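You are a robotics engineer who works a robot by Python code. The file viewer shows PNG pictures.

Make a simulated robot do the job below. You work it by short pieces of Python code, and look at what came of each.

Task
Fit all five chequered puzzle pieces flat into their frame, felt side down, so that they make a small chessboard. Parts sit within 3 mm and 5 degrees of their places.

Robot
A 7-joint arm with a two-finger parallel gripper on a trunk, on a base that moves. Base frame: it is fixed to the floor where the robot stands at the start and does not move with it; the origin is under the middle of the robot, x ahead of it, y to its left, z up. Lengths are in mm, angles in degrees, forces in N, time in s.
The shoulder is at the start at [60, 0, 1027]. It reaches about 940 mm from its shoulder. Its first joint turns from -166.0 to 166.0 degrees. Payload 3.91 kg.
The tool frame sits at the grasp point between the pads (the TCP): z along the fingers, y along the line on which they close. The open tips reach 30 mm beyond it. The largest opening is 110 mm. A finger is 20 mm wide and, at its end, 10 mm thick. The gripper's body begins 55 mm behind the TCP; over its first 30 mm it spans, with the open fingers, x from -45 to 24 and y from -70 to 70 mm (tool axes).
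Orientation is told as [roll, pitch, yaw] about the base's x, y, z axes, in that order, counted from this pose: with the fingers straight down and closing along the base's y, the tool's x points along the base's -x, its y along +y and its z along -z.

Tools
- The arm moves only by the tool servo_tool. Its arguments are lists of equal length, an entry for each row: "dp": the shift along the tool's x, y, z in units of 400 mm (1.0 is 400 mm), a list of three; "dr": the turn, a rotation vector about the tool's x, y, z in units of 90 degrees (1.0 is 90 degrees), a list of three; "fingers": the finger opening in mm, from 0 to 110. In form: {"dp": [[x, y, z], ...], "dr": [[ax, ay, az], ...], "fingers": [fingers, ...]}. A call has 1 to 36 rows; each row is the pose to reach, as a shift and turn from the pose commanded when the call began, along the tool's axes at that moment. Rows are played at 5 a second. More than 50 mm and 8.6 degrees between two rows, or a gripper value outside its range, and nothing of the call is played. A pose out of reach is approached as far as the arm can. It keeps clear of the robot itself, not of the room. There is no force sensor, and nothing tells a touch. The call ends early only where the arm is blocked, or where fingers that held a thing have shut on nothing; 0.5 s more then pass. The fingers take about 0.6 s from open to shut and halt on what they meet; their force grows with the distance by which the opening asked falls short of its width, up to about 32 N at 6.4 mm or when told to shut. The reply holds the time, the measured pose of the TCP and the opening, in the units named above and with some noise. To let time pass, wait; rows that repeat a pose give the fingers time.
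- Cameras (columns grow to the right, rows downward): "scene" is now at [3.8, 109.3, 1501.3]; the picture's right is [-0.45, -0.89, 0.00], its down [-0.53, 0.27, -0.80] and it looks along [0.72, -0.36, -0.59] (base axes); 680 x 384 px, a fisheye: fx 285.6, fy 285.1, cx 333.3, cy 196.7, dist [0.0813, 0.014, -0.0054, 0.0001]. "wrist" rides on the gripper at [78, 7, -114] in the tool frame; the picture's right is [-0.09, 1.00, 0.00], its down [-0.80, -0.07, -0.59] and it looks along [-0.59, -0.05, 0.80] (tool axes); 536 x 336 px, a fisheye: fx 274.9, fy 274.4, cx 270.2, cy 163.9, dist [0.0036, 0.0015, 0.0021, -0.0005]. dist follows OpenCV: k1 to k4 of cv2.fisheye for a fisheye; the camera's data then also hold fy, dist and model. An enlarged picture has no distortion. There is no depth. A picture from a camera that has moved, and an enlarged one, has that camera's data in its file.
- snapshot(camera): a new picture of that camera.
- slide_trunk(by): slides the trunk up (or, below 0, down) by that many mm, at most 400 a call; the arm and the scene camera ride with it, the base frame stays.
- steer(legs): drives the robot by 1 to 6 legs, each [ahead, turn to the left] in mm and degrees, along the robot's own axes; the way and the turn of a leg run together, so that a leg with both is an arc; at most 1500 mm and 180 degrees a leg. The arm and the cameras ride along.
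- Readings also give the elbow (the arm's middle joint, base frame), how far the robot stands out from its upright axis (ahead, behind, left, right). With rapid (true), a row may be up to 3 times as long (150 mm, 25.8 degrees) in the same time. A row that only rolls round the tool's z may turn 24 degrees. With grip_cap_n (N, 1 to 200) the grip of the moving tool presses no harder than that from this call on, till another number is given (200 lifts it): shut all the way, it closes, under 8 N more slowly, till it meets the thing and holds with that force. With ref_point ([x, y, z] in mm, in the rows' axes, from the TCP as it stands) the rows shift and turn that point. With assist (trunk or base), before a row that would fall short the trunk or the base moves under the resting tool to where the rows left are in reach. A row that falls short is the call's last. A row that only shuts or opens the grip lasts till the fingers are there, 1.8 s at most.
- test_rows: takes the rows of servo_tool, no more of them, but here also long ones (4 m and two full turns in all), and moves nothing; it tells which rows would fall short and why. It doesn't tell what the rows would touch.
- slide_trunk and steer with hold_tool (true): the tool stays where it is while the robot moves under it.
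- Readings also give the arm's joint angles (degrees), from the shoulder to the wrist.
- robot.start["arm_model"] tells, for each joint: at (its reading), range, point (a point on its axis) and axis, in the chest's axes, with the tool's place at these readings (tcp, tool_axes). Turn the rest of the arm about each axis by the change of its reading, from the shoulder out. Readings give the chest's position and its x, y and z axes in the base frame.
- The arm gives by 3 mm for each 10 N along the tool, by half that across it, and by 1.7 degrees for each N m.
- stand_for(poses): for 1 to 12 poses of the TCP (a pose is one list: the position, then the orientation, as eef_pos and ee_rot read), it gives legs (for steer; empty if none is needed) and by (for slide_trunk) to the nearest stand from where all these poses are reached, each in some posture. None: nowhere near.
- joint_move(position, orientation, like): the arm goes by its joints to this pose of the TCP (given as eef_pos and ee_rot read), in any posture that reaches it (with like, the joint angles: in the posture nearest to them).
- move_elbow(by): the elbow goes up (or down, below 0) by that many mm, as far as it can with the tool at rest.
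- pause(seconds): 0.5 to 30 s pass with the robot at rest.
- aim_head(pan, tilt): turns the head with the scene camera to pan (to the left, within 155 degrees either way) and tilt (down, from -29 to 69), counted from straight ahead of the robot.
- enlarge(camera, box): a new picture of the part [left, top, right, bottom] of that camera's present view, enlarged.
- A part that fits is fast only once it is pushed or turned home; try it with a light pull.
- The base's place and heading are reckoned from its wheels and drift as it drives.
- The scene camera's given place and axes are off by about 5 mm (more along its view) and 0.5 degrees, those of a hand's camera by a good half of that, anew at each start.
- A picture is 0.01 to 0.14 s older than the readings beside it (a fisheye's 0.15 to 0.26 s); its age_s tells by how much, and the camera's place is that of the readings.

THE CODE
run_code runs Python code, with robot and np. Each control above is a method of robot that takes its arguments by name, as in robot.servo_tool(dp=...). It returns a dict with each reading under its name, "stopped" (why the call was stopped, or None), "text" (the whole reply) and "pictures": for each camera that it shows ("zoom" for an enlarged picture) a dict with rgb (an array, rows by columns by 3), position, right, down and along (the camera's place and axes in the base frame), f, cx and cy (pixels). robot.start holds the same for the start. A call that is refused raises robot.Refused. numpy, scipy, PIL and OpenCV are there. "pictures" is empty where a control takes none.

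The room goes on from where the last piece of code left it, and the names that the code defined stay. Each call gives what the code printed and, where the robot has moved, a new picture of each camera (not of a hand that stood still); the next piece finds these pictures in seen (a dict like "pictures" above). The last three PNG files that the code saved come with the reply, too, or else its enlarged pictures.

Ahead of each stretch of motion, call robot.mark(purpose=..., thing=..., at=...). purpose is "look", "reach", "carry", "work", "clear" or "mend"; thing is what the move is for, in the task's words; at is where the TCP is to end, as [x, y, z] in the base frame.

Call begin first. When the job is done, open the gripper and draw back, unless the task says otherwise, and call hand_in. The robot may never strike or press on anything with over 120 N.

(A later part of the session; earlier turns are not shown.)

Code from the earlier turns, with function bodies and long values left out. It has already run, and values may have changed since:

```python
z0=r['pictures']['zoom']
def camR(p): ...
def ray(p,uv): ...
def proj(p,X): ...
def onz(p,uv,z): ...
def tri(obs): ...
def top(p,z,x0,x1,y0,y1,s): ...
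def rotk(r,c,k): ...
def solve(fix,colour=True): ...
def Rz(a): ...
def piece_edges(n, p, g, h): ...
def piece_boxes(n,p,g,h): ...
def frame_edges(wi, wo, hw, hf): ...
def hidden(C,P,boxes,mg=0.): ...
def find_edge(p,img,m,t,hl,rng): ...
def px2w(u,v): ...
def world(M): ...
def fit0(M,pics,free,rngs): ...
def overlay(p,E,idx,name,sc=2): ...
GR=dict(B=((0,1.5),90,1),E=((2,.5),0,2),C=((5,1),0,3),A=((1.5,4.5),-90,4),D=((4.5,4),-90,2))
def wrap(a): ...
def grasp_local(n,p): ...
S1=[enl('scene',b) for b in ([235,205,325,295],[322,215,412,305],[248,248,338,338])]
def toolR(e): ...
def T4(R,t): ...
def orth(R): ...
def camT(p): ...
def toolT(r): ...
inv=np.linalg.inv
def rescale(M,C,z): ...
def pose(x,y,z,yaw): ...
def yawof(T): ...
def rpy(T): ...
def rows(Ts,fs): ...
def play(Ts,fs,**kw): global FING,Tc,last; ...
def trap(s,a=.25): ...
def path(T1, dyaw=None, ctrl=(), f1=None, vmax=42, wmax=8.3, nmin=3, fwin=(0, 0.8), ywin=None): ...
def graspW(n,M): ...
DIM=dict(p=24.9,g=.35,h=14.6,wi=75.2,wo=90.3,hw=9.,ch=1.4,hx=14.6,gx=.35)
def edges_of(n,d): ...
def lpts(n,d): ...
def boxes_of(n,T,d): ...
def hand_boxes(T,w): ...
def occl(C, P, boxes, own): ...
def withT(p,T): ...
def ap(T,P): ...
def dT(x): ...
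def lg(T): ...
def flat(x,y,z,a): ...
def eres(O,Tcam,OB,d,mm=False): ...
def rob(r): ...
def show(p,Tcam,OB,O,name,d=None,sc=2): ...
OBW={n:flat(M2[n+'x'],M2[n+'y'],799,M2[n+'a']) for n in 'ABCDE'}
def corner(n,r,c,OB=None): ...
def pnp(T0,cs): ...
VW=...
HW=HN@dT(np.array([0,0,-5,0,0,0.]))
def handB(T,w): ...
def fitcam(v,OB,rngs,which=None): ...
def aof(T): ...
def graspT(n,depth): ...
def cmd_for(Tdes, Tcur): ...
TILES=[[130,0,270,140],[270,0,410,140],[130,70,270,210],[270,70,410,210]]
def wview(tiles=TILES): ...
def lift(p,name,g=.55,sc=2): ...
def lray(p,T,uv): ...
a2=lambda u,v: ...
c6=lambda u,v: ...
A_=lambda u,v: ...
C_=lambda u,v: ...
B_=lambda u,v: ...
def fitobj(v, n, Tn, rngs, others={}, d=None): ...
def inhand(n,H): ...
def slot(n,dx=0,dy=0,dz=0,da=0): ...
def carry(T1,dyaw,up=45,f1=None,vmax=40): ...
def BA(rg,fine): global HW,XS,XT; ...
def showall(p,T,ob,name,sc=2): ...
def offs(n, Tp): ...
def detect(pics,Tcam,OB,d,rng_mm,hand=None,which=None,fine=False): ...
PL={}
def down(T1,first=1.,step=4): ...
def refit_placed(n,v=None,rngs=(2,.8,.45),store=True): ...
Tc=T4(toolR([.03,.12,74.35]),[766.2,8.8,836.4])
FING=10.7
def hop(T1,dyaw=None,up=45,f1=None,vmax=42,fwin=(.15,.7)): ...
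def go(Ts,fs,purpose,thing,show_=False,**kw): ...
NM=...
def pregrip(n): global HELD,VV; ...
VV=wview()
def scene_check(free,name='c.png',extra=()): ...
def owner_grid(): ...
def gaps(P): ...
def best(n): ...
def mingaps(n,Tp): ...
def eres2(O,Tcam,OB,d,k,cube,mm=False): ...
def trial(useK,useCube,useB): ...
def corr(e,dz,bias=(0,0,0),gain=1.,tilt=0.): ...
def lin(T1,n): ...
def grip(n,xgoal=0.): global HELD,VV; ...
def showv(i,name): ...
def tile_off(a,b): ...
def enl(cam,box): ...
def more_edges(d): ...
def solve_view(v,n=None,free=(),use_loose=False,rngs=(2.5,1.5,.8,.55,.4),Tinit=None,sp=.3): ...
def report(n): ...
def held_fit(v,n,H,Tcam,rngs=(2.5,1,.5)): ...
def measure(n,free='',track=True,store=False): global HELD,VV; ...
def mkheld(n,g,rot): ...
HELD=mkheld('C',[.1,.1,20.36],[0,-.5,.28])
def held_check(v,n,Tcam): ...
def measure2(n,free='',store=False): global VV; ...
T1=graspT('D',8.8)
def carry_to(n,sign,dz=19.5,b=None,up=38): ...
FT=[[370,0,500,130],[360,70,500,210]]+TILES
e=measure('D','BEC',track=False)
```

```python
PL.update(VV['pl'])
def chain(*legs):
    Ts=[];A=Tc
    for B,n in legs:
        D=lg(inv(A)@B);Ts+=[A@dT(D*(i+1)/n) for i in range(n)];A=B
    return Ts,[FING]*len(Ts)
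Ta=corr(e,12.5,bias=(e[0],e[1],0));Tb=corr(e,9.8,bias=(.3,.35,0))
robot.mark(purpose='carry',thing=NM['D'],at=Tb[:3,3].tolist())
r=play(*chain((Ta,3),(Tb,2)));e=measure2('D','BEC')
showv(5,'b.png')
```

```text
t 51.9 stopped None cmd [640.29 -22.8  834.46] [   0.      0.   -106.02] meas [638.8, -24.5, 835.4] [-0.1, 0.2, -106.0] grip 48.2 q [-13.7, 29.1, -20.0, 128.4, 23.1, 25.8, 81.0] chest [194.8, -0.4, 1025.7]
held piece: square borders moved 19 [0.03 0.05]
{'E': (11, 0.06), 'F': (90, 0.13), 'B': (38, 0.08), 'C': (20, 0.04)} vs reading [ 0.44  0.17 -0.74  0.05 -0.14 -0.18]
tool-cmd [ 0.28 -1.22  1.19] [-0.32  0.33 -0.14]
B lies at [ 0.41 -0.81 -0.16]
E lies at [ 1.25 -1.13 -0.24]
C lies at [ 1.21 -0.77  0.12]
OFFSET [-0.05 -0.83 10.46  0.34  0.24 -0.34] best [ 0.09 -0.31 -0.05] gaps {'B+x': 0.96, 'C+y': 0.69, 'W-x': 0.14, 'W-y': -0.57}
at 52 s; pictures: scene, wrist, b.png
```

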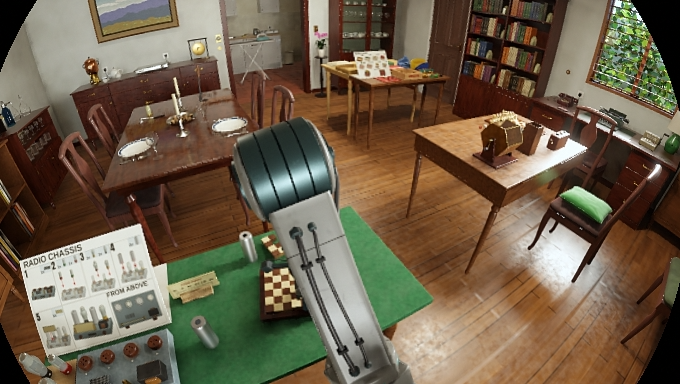

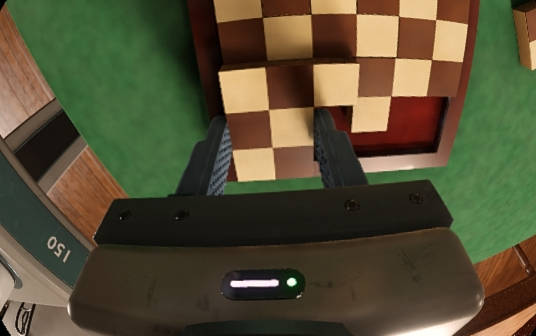

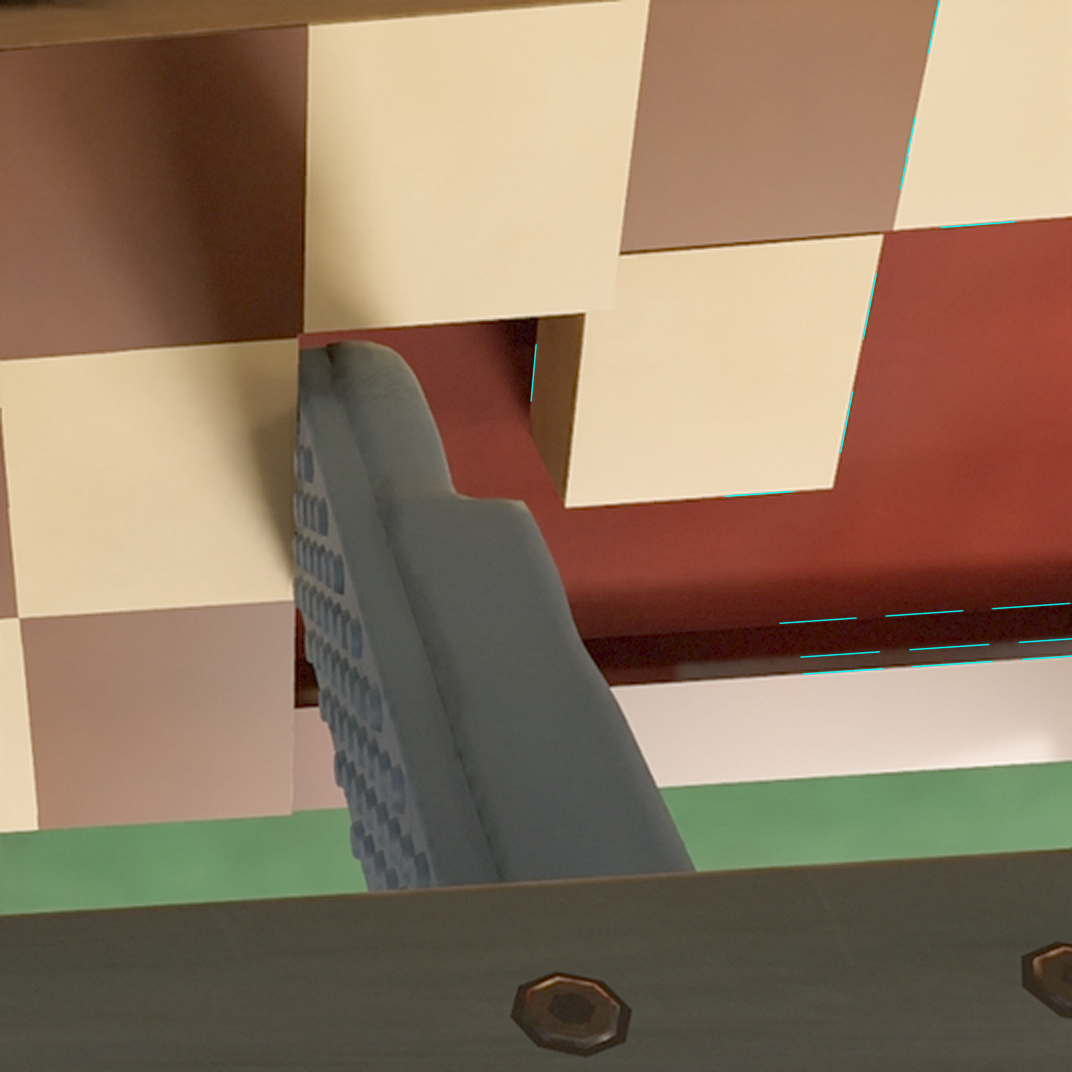

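```python
Ta=corr(e,10,bias=(.3,.6,0));Tb=corr(e,5.5,bias=(.3,.6,0))
r=play(*chain((Ta,2),(Tb,3)));e=measure2('D','BEC')
showv(5,'b.png')
```

```text
t 53.2 stopped None cmd [641.02 -21.52 829.5 ] [   0.      0.   -105.68] meas [641.7, -22.7, 830.8] [-0.1, 0.2, -105.6] grip 48.2 q [-13.4, 29.9, -19.4, 128.2, 23.5, 25.1, 80.5] chest [194.7, -0.4, 1025.7]
held piece: square borders moved 19 [0.03 0.05]
{'E': (12, 0.04), 'F': (76, 0.14), 'B': (50, 0.09), 'C': (19, 0.03)} vs reading [ 0.96  1.94 -1.6   0.1  -0.04 -0.36]
tool-cmd [ 0.6  -1.34  1.46] [-0.28  0.42  0.2 ]
B lies at [ 0.29 -0.59  0.08]
E lies at [ 0.88 -0.15  0.18]
C lies at [0.93 0.03 0.31]
OFFSET [0.64 0.61 5.78 0.43 0.21 0.34] best [ 0.09  0.12 -0.06] gaps {'B+x': 0.6, 'C+y': 0.26, 'W-x': 0.81, 'W-y': 0.86}
at 53 s; pictures: scene, wrist, b.png
```

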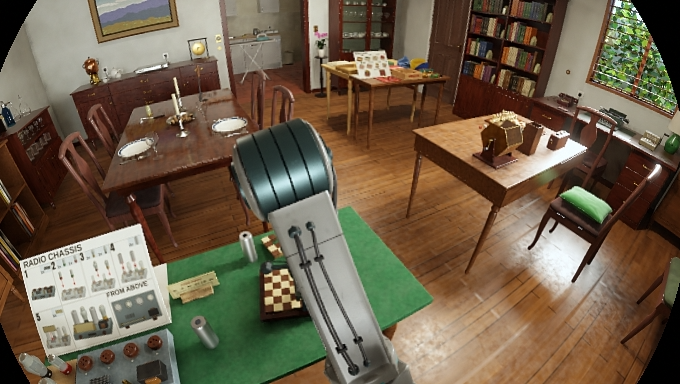

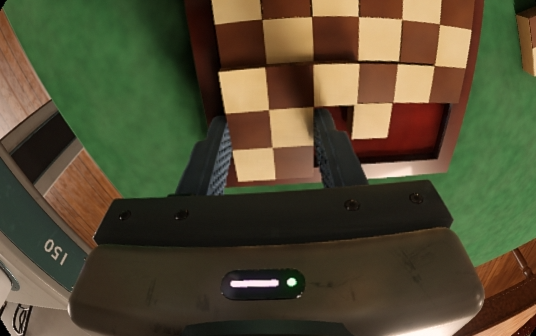

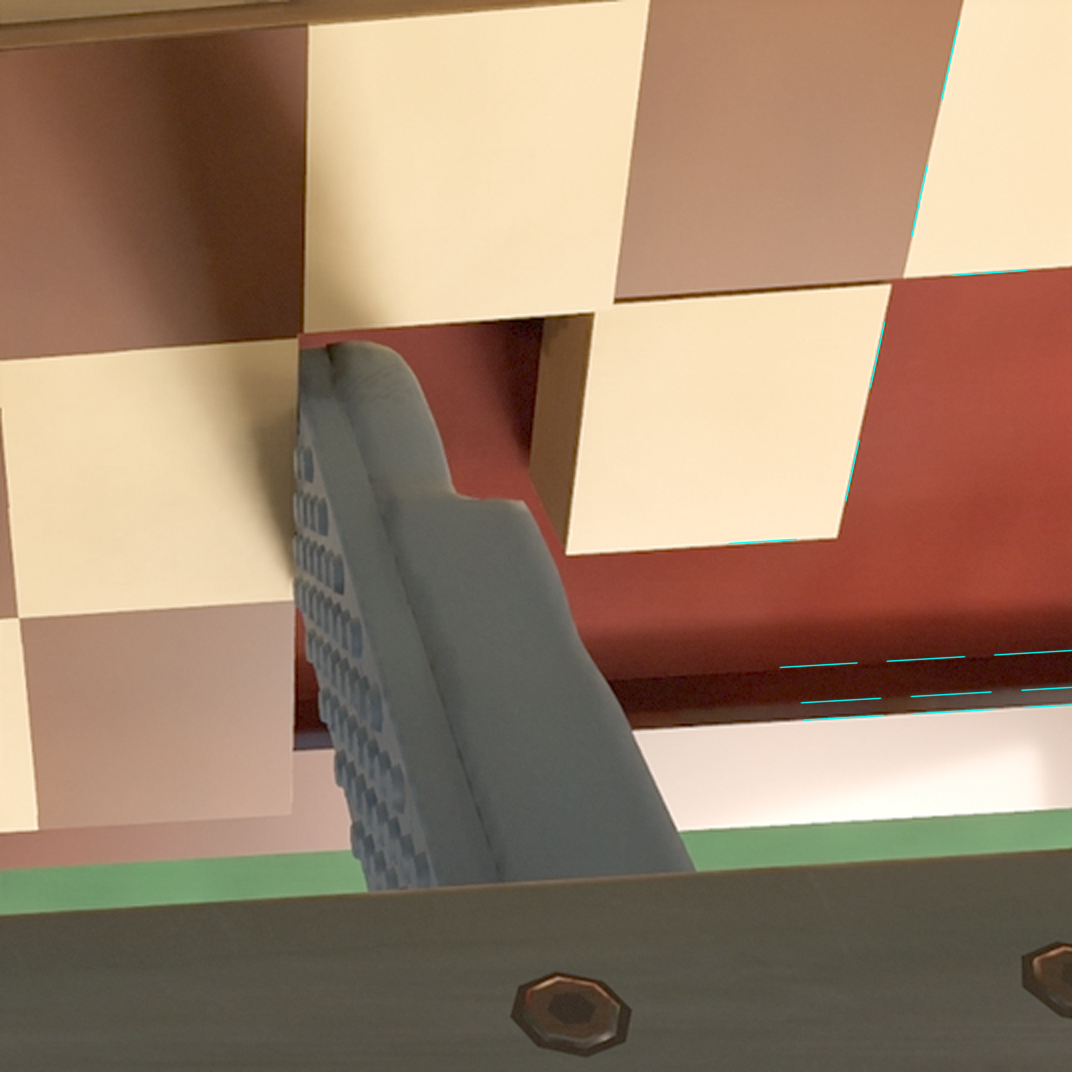

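```python
PL.update(VV['pl'])
Tb=corr(e,2.6,bias=(-.6,.5,0))
r=play(*chain((Tb,3)));e=measure2('D','BEC')
```

```text
t 54.1 stopped None cmd [639.79 -21.28 826.32] [   0.      0.   -106.02] meas [640.0, -21.3, 828.1] [0.1, 0.3, -105.7] grip 48.2 q [-13.2, 30.1, -19.1, 128.6, 23.8, 24.5, 80.3] chest [194.9, -0.5, 1025.7]
held piece: square borders moved 19 [0.03 0.04]
{'E': (13, 0.03), 'F': (76, 0.15), 'B': (51, 0.08), 'C': (20, 0.03)} vs reading [ 0.17 -0.19  0.75  0.08 -0.09 -0.34]
tool-cmd [ 0.69 -1.02  1.62] [-0.18  0.38  0.42]
B lies at [ 0.25 -0.46  0.11]
E lies at [ 0.82 -0.01  0.19]
C lies at [0.89 0.21 0.26]
OFFSET [-0.57  0.81  2.76  0.39  0.12  0.21] best [ 0.09  0.21 -0.08] gaps {'B+x': 1.77, 'C+y': 0.23, 'W-x': -0.31, 'W-y': 1.12}
at 54 s; pictures: scene, wrist, 232_zoom.png, 233_zoom.png, 234_zoom.png
```

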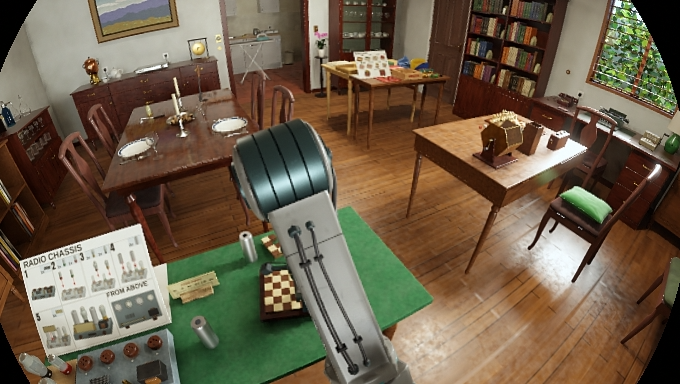

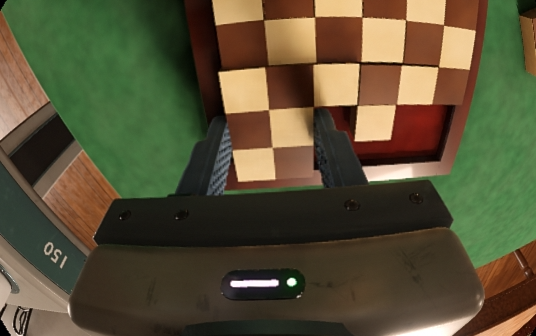

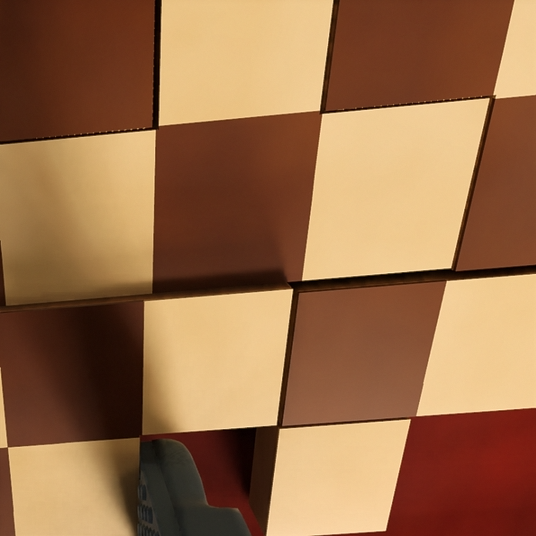

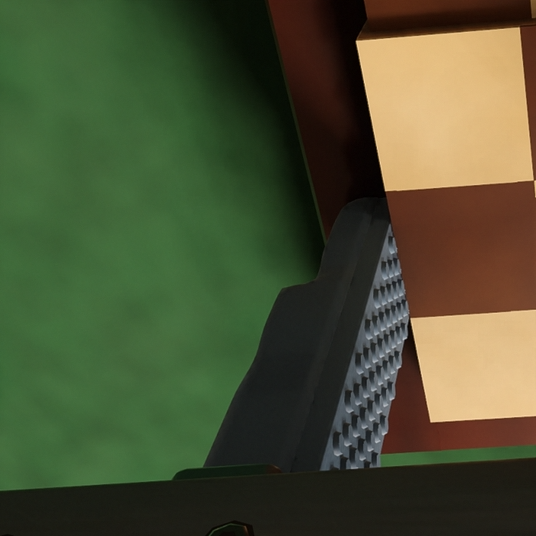

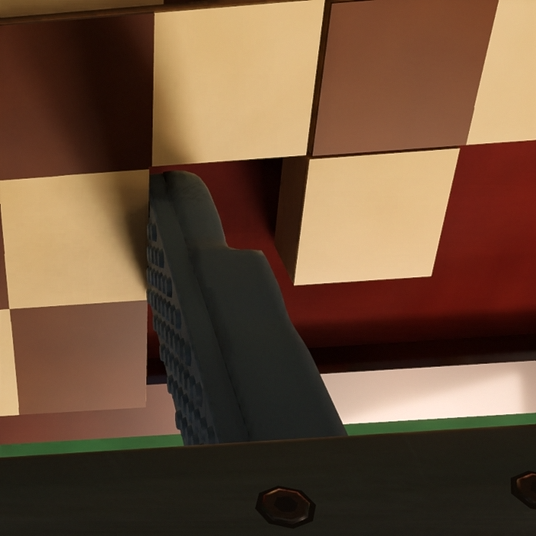

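```python
PL.update(VV['pl']);PL['D']=slot('D',-.4,.7,0,.2)
cyl=tri([(withT(z0,VW[1]['T']),(49,203)),(withT(S1[0],VW[0]['T']),(97,226))])[0]
Tg=graspT('A',6.3);print('can top',cyl,'in tool',ap(inv(Tg),cyl[None]))
robot.mark(purpose='clear',thing=NM['D'],at=Tc[:3,3].tolist())
r=play([Tc],[58])
T1=graspT('A',-8)
r=go(*hop(T1,f1=110,up=40,vmax=38,fwin=(.3,.75)),'reach',NM['A'])
pregrip('A')
pl=scene_check('BECD')
lift(enl('scene',[225,170,315,260]),'a.png',g=.8,sc=1)
```

```text
can top [883.12  76.4  888.51] in tool [[ 89.43   0.34 -70.26]]
t 54.7 stopped None cmd [639.79 -21.28 826.32] [   0.      0.   -106.02] meas [638.6, -21.5, 827.7] [-0.2, 0.1, -105.7] grip 58.3 q [-13.3, 30.1, -19.2, 128.6, 23.7, 24.7, 80.5] chest [194.5, -0.4, 1025.7]
t 57.5 stopped None cmd [899.33 -11.54 832.55] [  0.     0.   -79.33] meas [899.1, -12.1, 833.9] [-0.1, -0.2, -79.4] grip 110.2 q [-7.5, 56.8, -15.6, 69.1, 15.5, 56.2, 69.3] chest [194.8, -0.4, 1025.7]
A 81 res 0.033
grasp point in tool [-0.26  0.58 39.7 ] rot [-0.2   0.4  -0.04]
vs expected [-0.32 -0.53 -0.54  0.33 -0.1  -0.14]
scene {'B': (14, 0.03), 'C': (14, 0.04), 'E': (18, 0.07), 'F': (29, 0.06), 'D': (5, 0.09)} frame shift [ 0.43 -0.1   0.08  0.03 -0.04 -0.07]
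B lies at [ 0.32 -0.04  0.    0.    0.   -0.04]
E lies at [ 0.83  0.55  0.    0.    0.   -0.09]
C lies at [ 0.95  1.07  0.    0.    0.   -0.03]
D lies at [-0.61  0.84  0.    0.    0.   -0.35]
at 58 s; pictures: scene, wrist, o1.png, c.png, a.png
```

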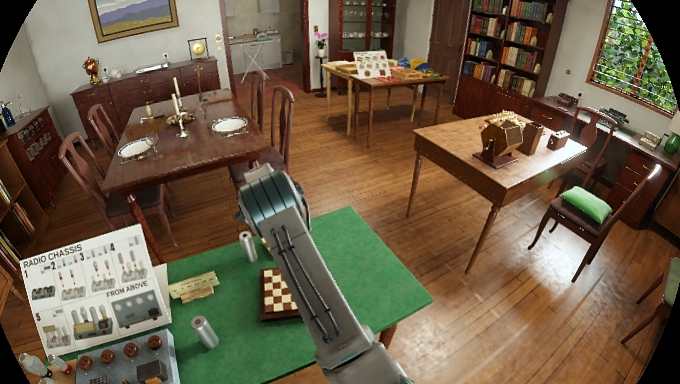

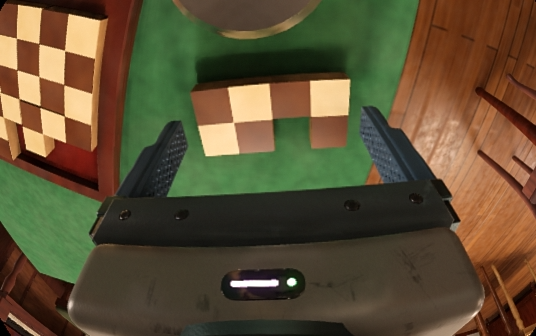

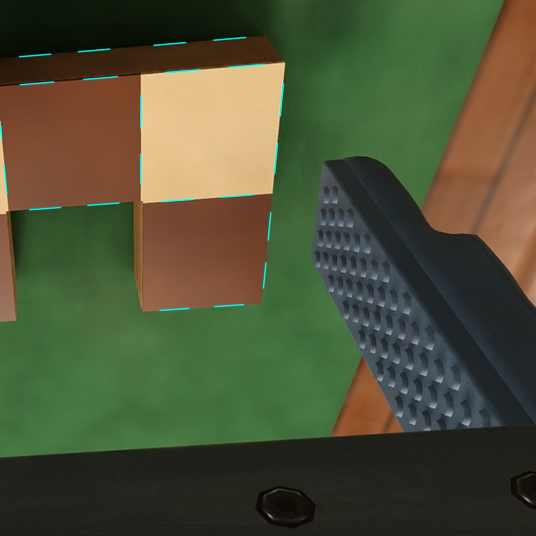

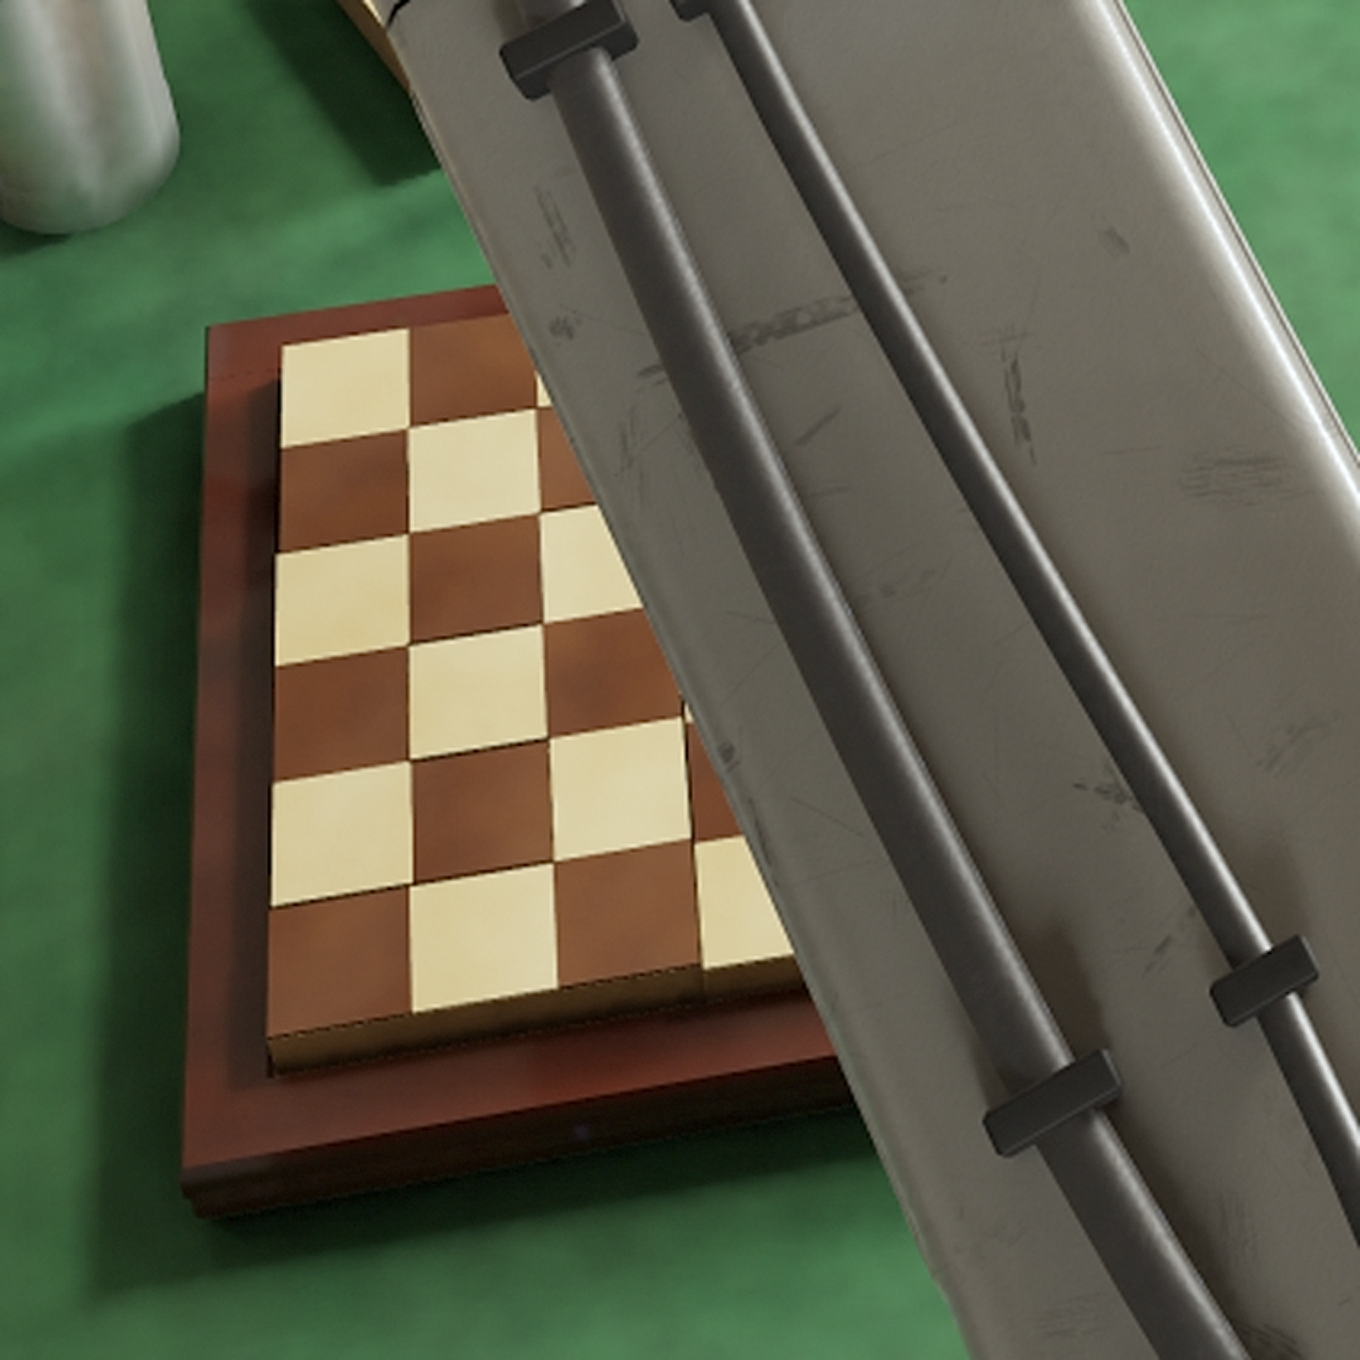

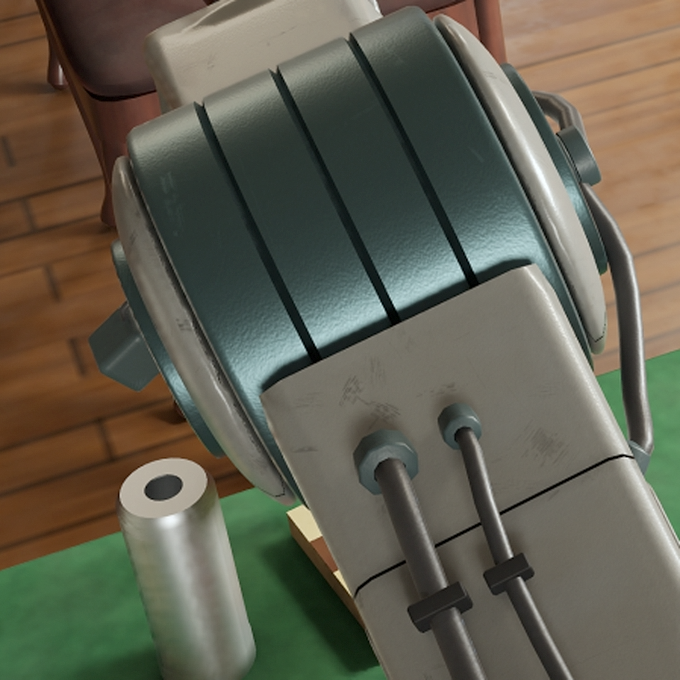

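```python
l,_=grasp_local('A',25.);g=ap(HW@HELD,l[None])[0]
T1=Tc@dT(np.array([g[0],g[1],g[2]-24.2,0,0,0]))
Ts=[Tc@dT(lg(inv(Tc)@T1)*k) for k in(.4,.85,1,1)]
robot.mark(purpose='reach',thing=NM['A'],at=T1[:3,3].tolist())
r=play(Ts,[110,110,106,92])
VV=wview();HELD,O=fitobj(VV,'A',mkheld('A',[0,0,23.8],[0,0,0]),[3,1.5,.5]);inhand('A',HELD)
```

```text
t 59.2 stopped None cmd [899.95 -11.69 817.05] [  0.     0.   -79.33] meas [898.7, -12.1, 817.8] [-0.1, -0.2, -79.4] grip 98.5 q [-7.3, 58.4, -15.3, 68.8, 15.7, 54.9, 69.2] chest [194.8, -0.4, 1025.7]
A 71 res 0.03
grasp point in tool [ 0.4  -0.01 22.3 ] rot [-0.25  0.35 -0.13]
at 59 s; pictures: scene, wrist, 248_zoom.png, 249_zoom.png, 250_zoom.png
```

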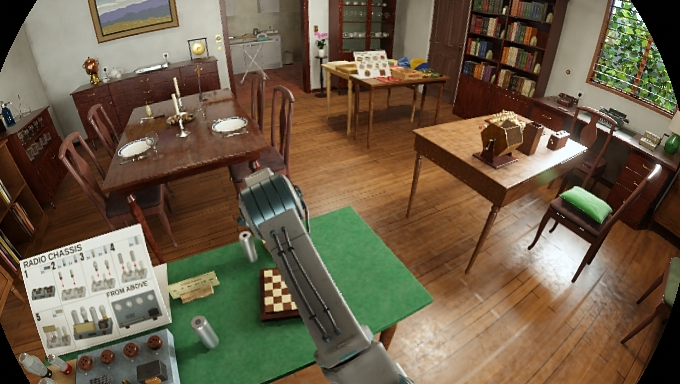

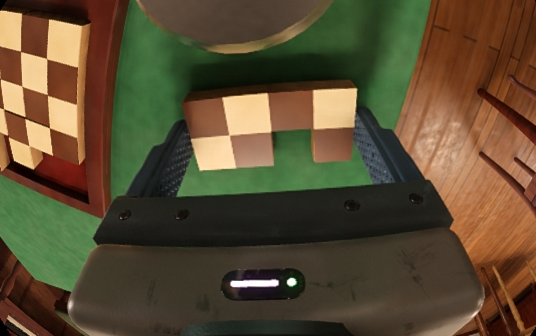

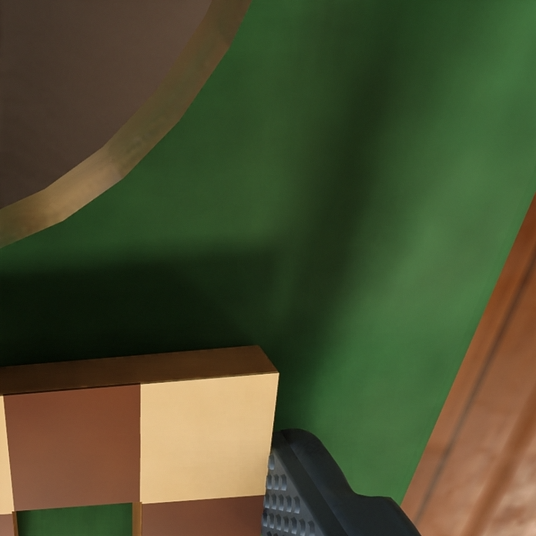

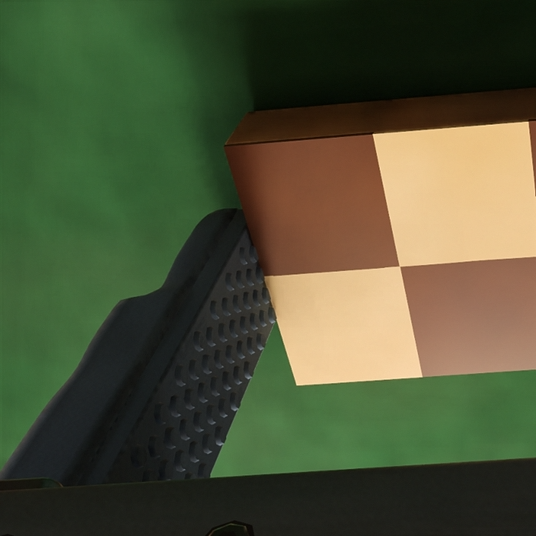

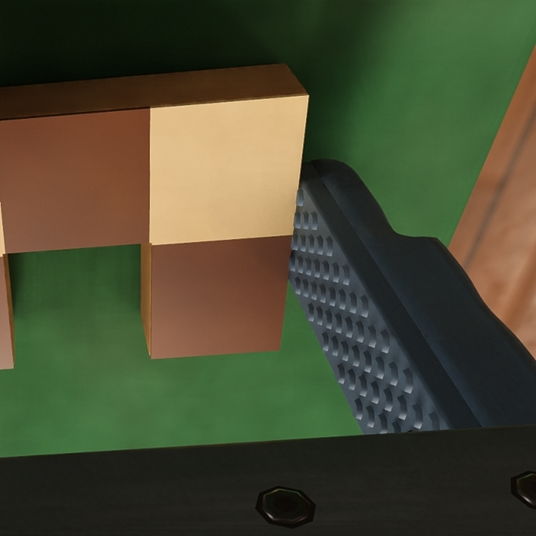

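```python
Ts,fs=carry_to('A',1,dz=18.5,b=(0,-1.5,0),up=32)
dmin=[]
for T in Ts:
    c=ap(inv(T),np.c_[np.tile(cyl[:2],(12,1)),np.linspace(780,cyl[2],12)])
    c=c[c[:,2]<45];dmin.append(np.linalg.norm(np.maximum(0,np.maximum([-45,-75]-c[:,:2],c[:,:2]-[27,75])),axis=1).min()-21)
print(np.round(dmin));assert min(dmin)>15
r=go(Ts,fs,'carry',NM['A'])
FT=[[370,40,500,170],[150,30,270,150],[270,30,390,150],[360,100,470,210],[160,90,280,210],[260,90,380,210]]
e=measure('A','BD',track=False)
showv(4,'a.png');showv(5,'b.png')
```

```text
[ 42.  42.  41.  36.  27.  13.   4.  10.  19.  22.  22.  29.  43.  62.  83. 100. 112. 120. 123. 120. 119. 119. 119.]
Traceback (most recent call last):
  File "code52", line 7, in <module>
    print(np.round(dmin));assert min(dmin)>15
                                 ^^^^^^^^^^^^
AssertionError
at 59 s; pictures: none, as the robot has not moved
```

```python
T1=Ts[-1];a=Tc[:3,3];b=T1[:3,3];zt=b[2]+32;dy=(yawof(T1)-yawof(Tc))%360
Ts,fs=path(T1,dy,ctrl=[(np.r_[a[:2],zt-8],0),(np.r_[a[:2]+[-10,-20],zt],0),(np.r_[a[:2]+[-50,-60],zt],0),(np.r_[b[:2],zt],1),(np.r_[b[:2],zt],1),(np.r_[b[:2],zt-8],1)],vmax=36)
dmin=[]
for T in Ts:
    c=ap(inv(T),np.c_[np.tile(cyl[:2],(12,1)),np.linspace(780,cyl[2],12)])
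    c=c[c[:,2]<45];dmin.append(np.linalg.norm(np.maximum(0,np.maximum([-45,-75]-c[:,:2],c[:,:2]-[27,75])),axis=1).min()-21)
print(np.round(dmin),np.round([T[2,3] for T in Ts]));assert min(dmin)>20
r=go(Ts,fs,'carry',NM['A'])
FT=[[370,40,500,170],[150,30,270,150],[270,30,390,150],[360,100,470,210],[160,90,280,210],[260,90,380,210]]
e=measure('A','BD',track=False)
showv(4,'a.png');showv(5,'b.png')
```

```text
[ 42.  44.  50.  48.  37.  29.  29.  38.  46.  48.  47.  53.  64.  80.  98. 114. 125. 131. 130. 124. 120. 119. 119.] [823. 841. 861. 868. 871. 873. 874. 875. 875. 876. 876. 876. 876. 876. 876. 875. 875. 874. 873. 870. 865. 851. 846.]
t 64.3 stopped None cmd [709.81 -54.02 845.51] [ 0.    0.   73.85] meas [709.8, -55.0, 844.4] [0.1, -0.2, 73.6] grip 98.5 q [23.4, 34.6, 20.6, 114.7, -20.7, 34.1, -62.7] chest [195.7, -0.0, 1026.9]
A 68 res 0.053
grasp point in tool [ 0.46 -0.   22.3 ] rot [-0.17  0.18 -0.08]
{'F': (46, 0.13), 'B': (6, 0.03), 'D': (23, 0.08)} vs reading [ 0.92  0.73  1.19  0.1   0.06 -0.28]
tool-cmd [-0.35  0.54 -0.59] [-0.18  0.17  0.09]
B lies at [ 0.16 -0.46  0.14]
D lies at [-0.27  1.17  0.01]
OFFSET [-0.52 -1.34 17.91 -0.35 -0.01  0.03] best [-0.14 -0.07 -0.18] gaps {'W+x': 0.9, 'B+y': 1.59, 'D-x': 0.54, 'X+x': 1.32, 'D+y': 3.33, 'W-y': -0.97, 'X-x': 0.27, 'X+y': 2.14}
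at 64 s; pictures: scene, wrist, a.png, b.png
```

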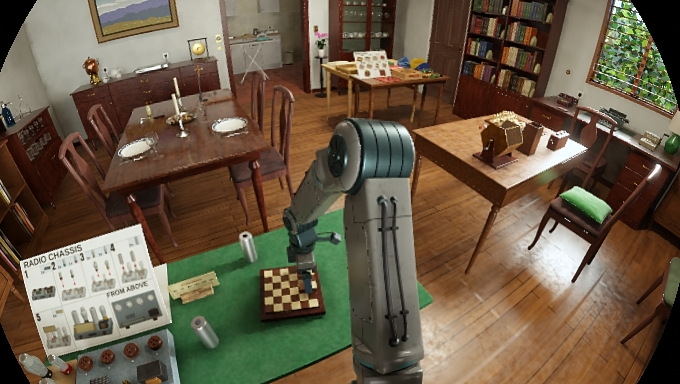

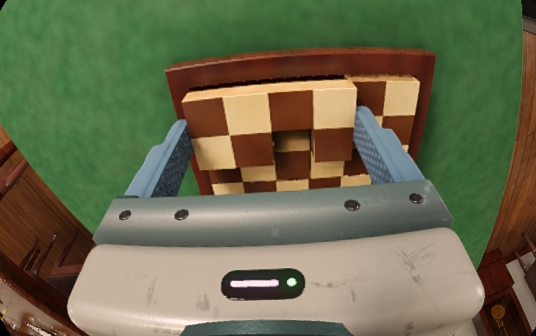

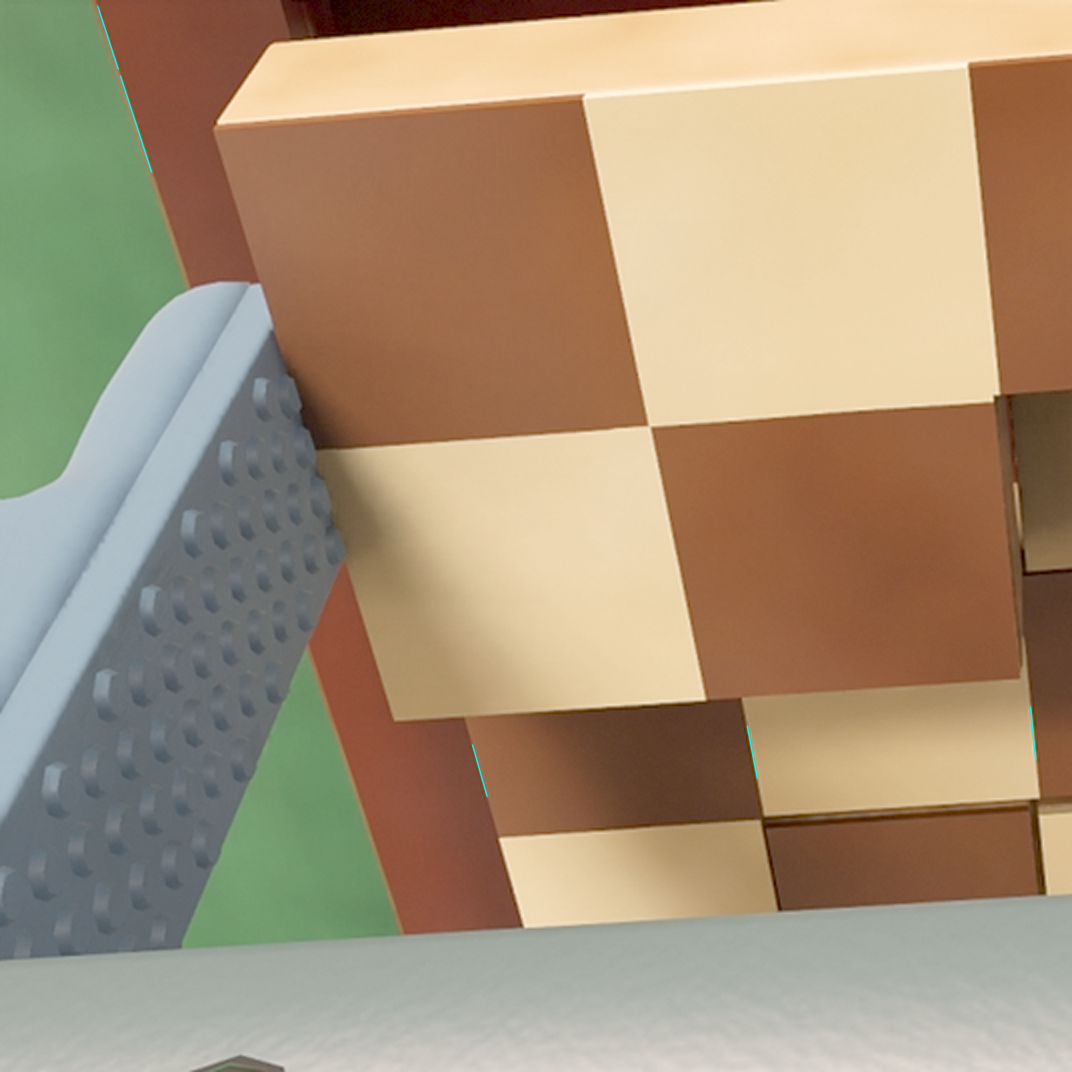

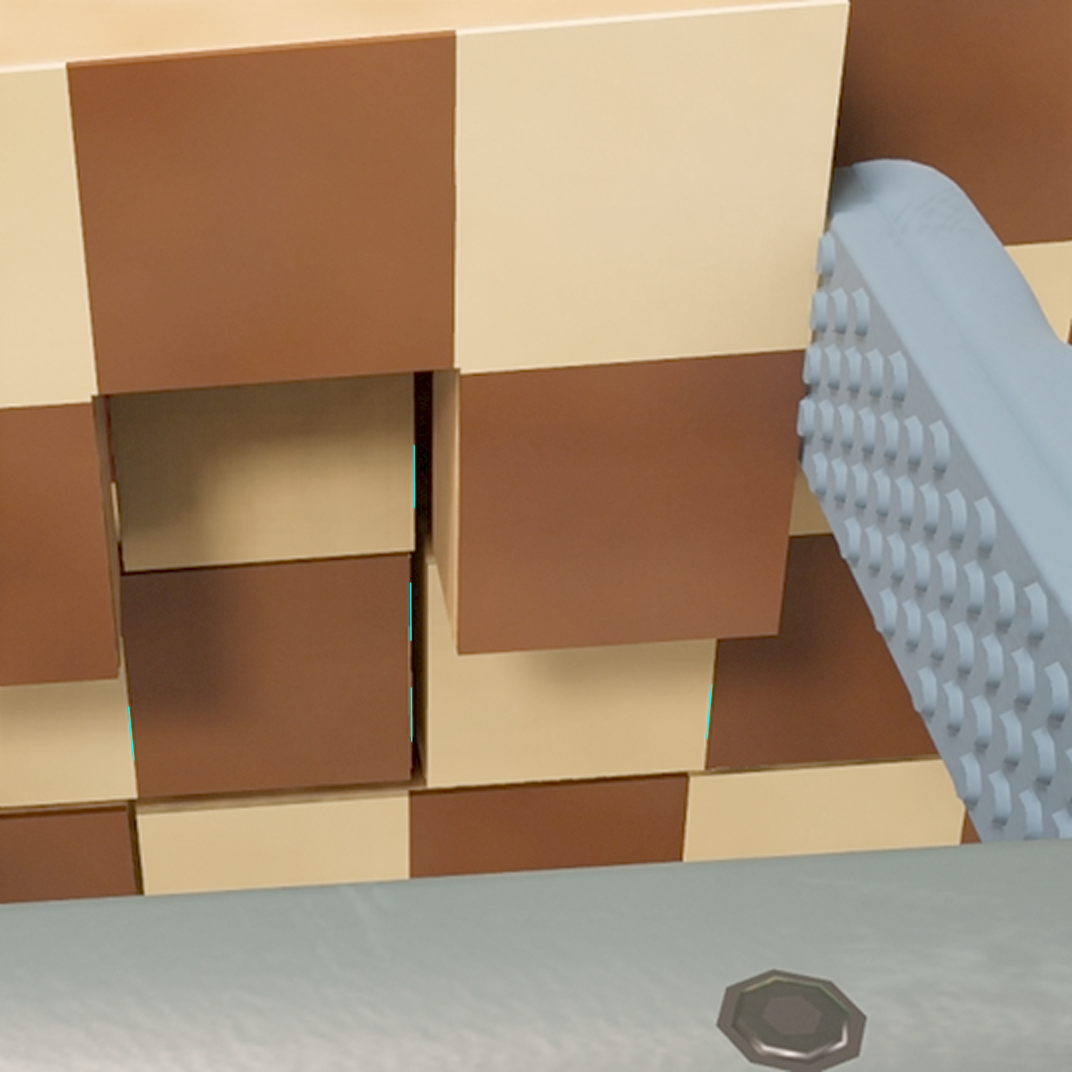

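```python
PL.update(VV['pl'])
Ta=corr(e,17.2,bias=(-.1,e[1],0));Tb=corr(e,12,bias=(-.1,e[1],0));Td=corr(e,10,bias=(-.1,.3,0))
r=play(*chain((Ta,1),(Tb,3),(Td,2)));e=measure2('A','BD')
showv(1,'a.png');showv(5,'b.png')
```

```text
t 65.9 stopped None cmd [710.66 -52.56 837.6 ] [ 0.    0.   73.81] meas [710.7, -53.6, 837.7] [0.2, -0.2, 73.7] grip 98.5 q [22.8, 35.7, 20.1, 114.4, -21.2, 33.4, -62.2] chest [195.7, -0.1, 1026.9]
held piece: square borders moved 26 [0.06 0.08]
{'F': (46, 0.17), 'B': (1, 0.01), 'D': (23, 0.2)} vs reading [ 1.25  0.87  0.49  0.12  0.21 -0.21]
tool-cmd [ 0.58  0.51 -0.21] [0.01 0.13 0.17]
B lies at [ 0.26 -0.46  0.21]
D lies at [-0.19  1.33  0.14]
OFFSET [ 0.73  0.54 10.39 -0.31  0.18  0.08] best [-0.11 -0.09 -0.16] gaps {'W+x': -0.36, 'B+y': -0.34, 'D-x': 1.67, 'X+x': 0.08, 'D+y': 1.72, 'W-y': 0.87, 'X-x': 1.49, 'X+y': 0.26}
at 66 s; pictures: scene, wrist, a.png, b.png
```

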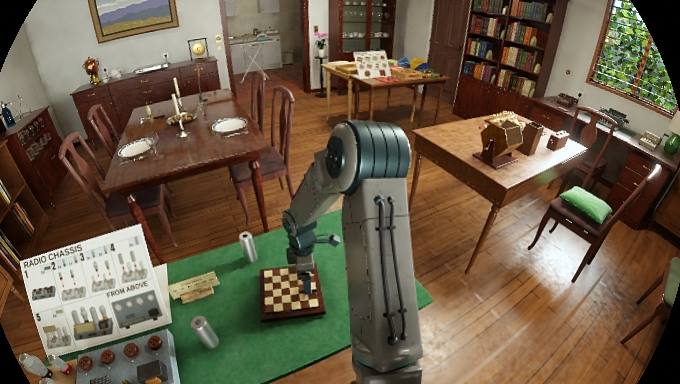

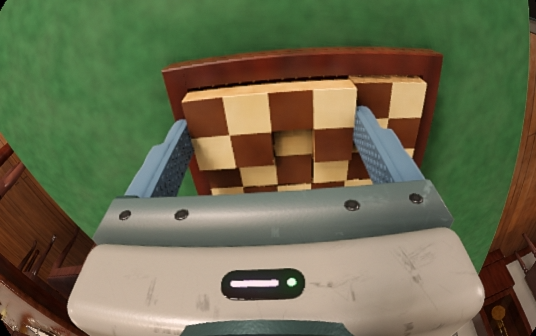

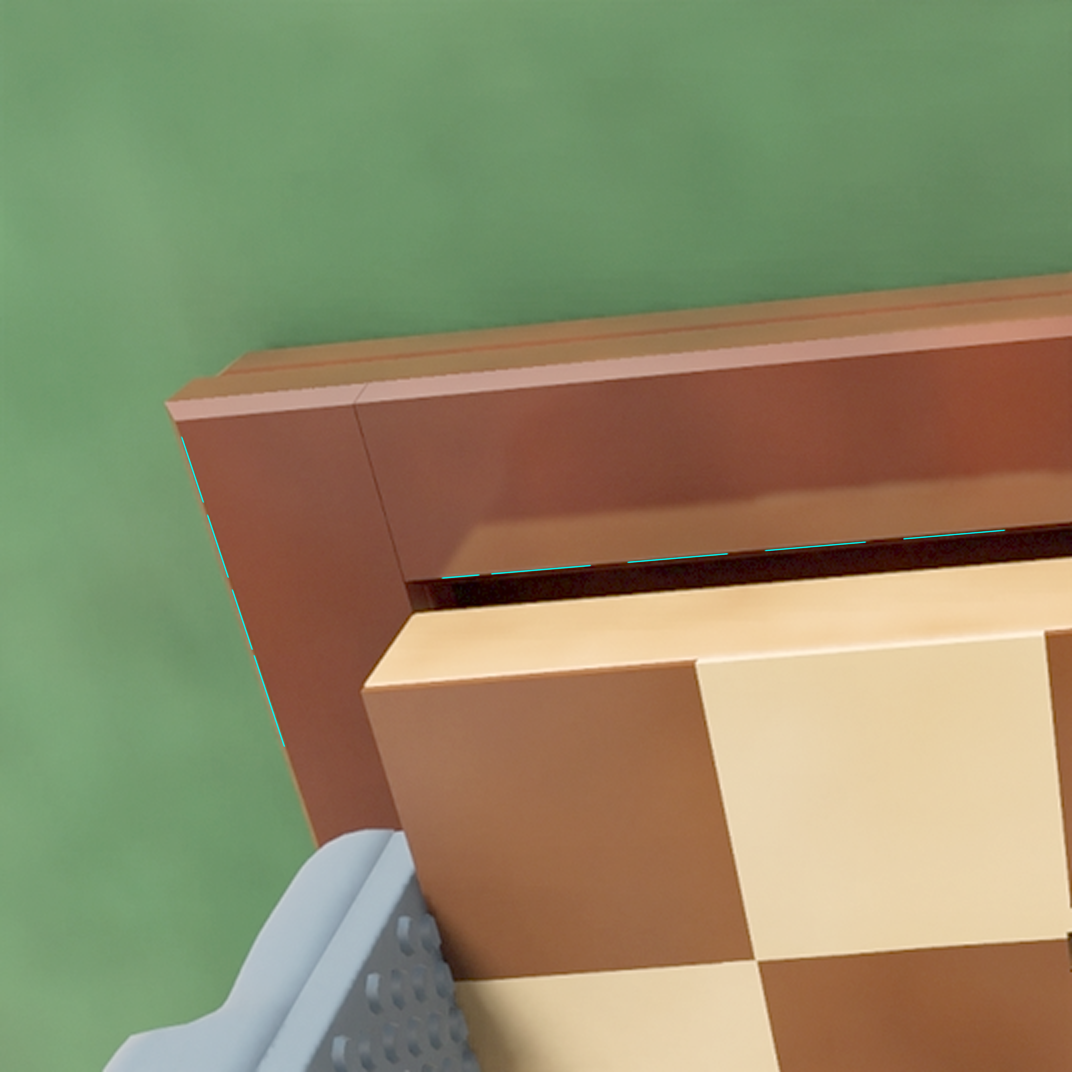

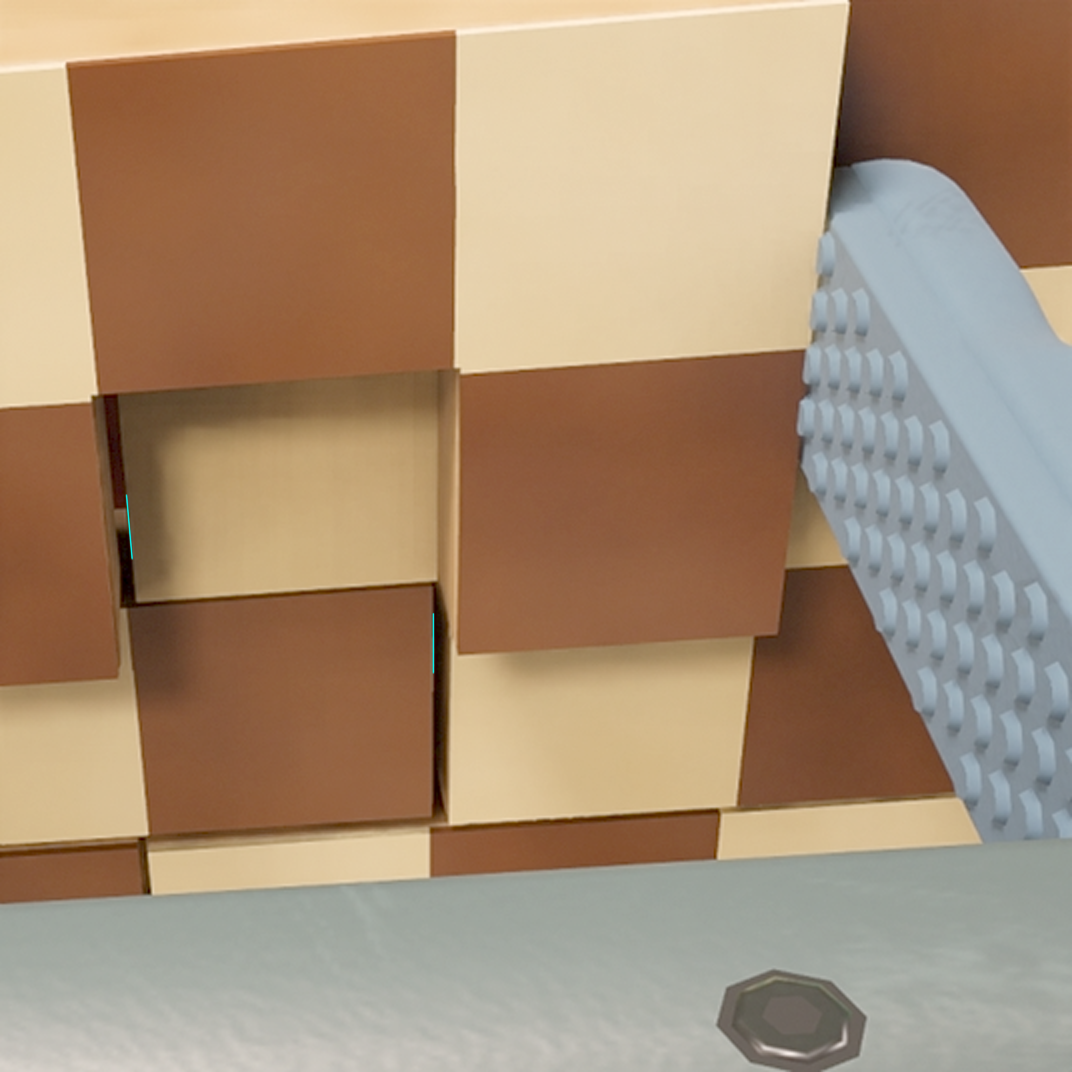

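```python
Td=corr(e,8.3,bias=(-.15,.3,0))
r=play(*chain((Td,2)));e=measure2('A','BD')
showv(1,'a.png');showv(5,'b.png')
```

```text
t 66.6 stopped None cmd [709.75 -52.55 835.51] [ 0.    0.   73.73] meas [709.1, -53.1, 835.5] [0.1, -0.2, 73.6] grip 98.5 q [22.7, 35.7, 20.0, 114.7, -21.3, 33.0, -61.9] chest [195.6, -0.0, 1026.9]
held piece: square borders moved 26 [0.06 0.09]
{'F': (46, 0.17), 'B': (3, 0.02), 'D': (23, 0.21)} vs reading [-0.37  0.92  0.24  0.12  0.22 -0.31]
tool-cmd [1.43 0.6  0.66] [-0.04  0.11  0.2 ]
B lies at [ 0.24 -0.46  0.2 ]
D lies at [-0.21  1.34  0.13]
OFFSET [ 0.67  0.63  9.16 -0.29  0.13  0.03] best [-0.12 -0.08 -0.17] gaps {'W+x': -0.28, 'B+y': -0.43, 'D-x': 1.61, 'X+x': 0.13, 'D+y': 1.59, 'W-y': 1.01, 'X-x': 1.45, 'X+y': 0.17}
at 67 s; pictures: scene, wrist, a.png, b.png
```

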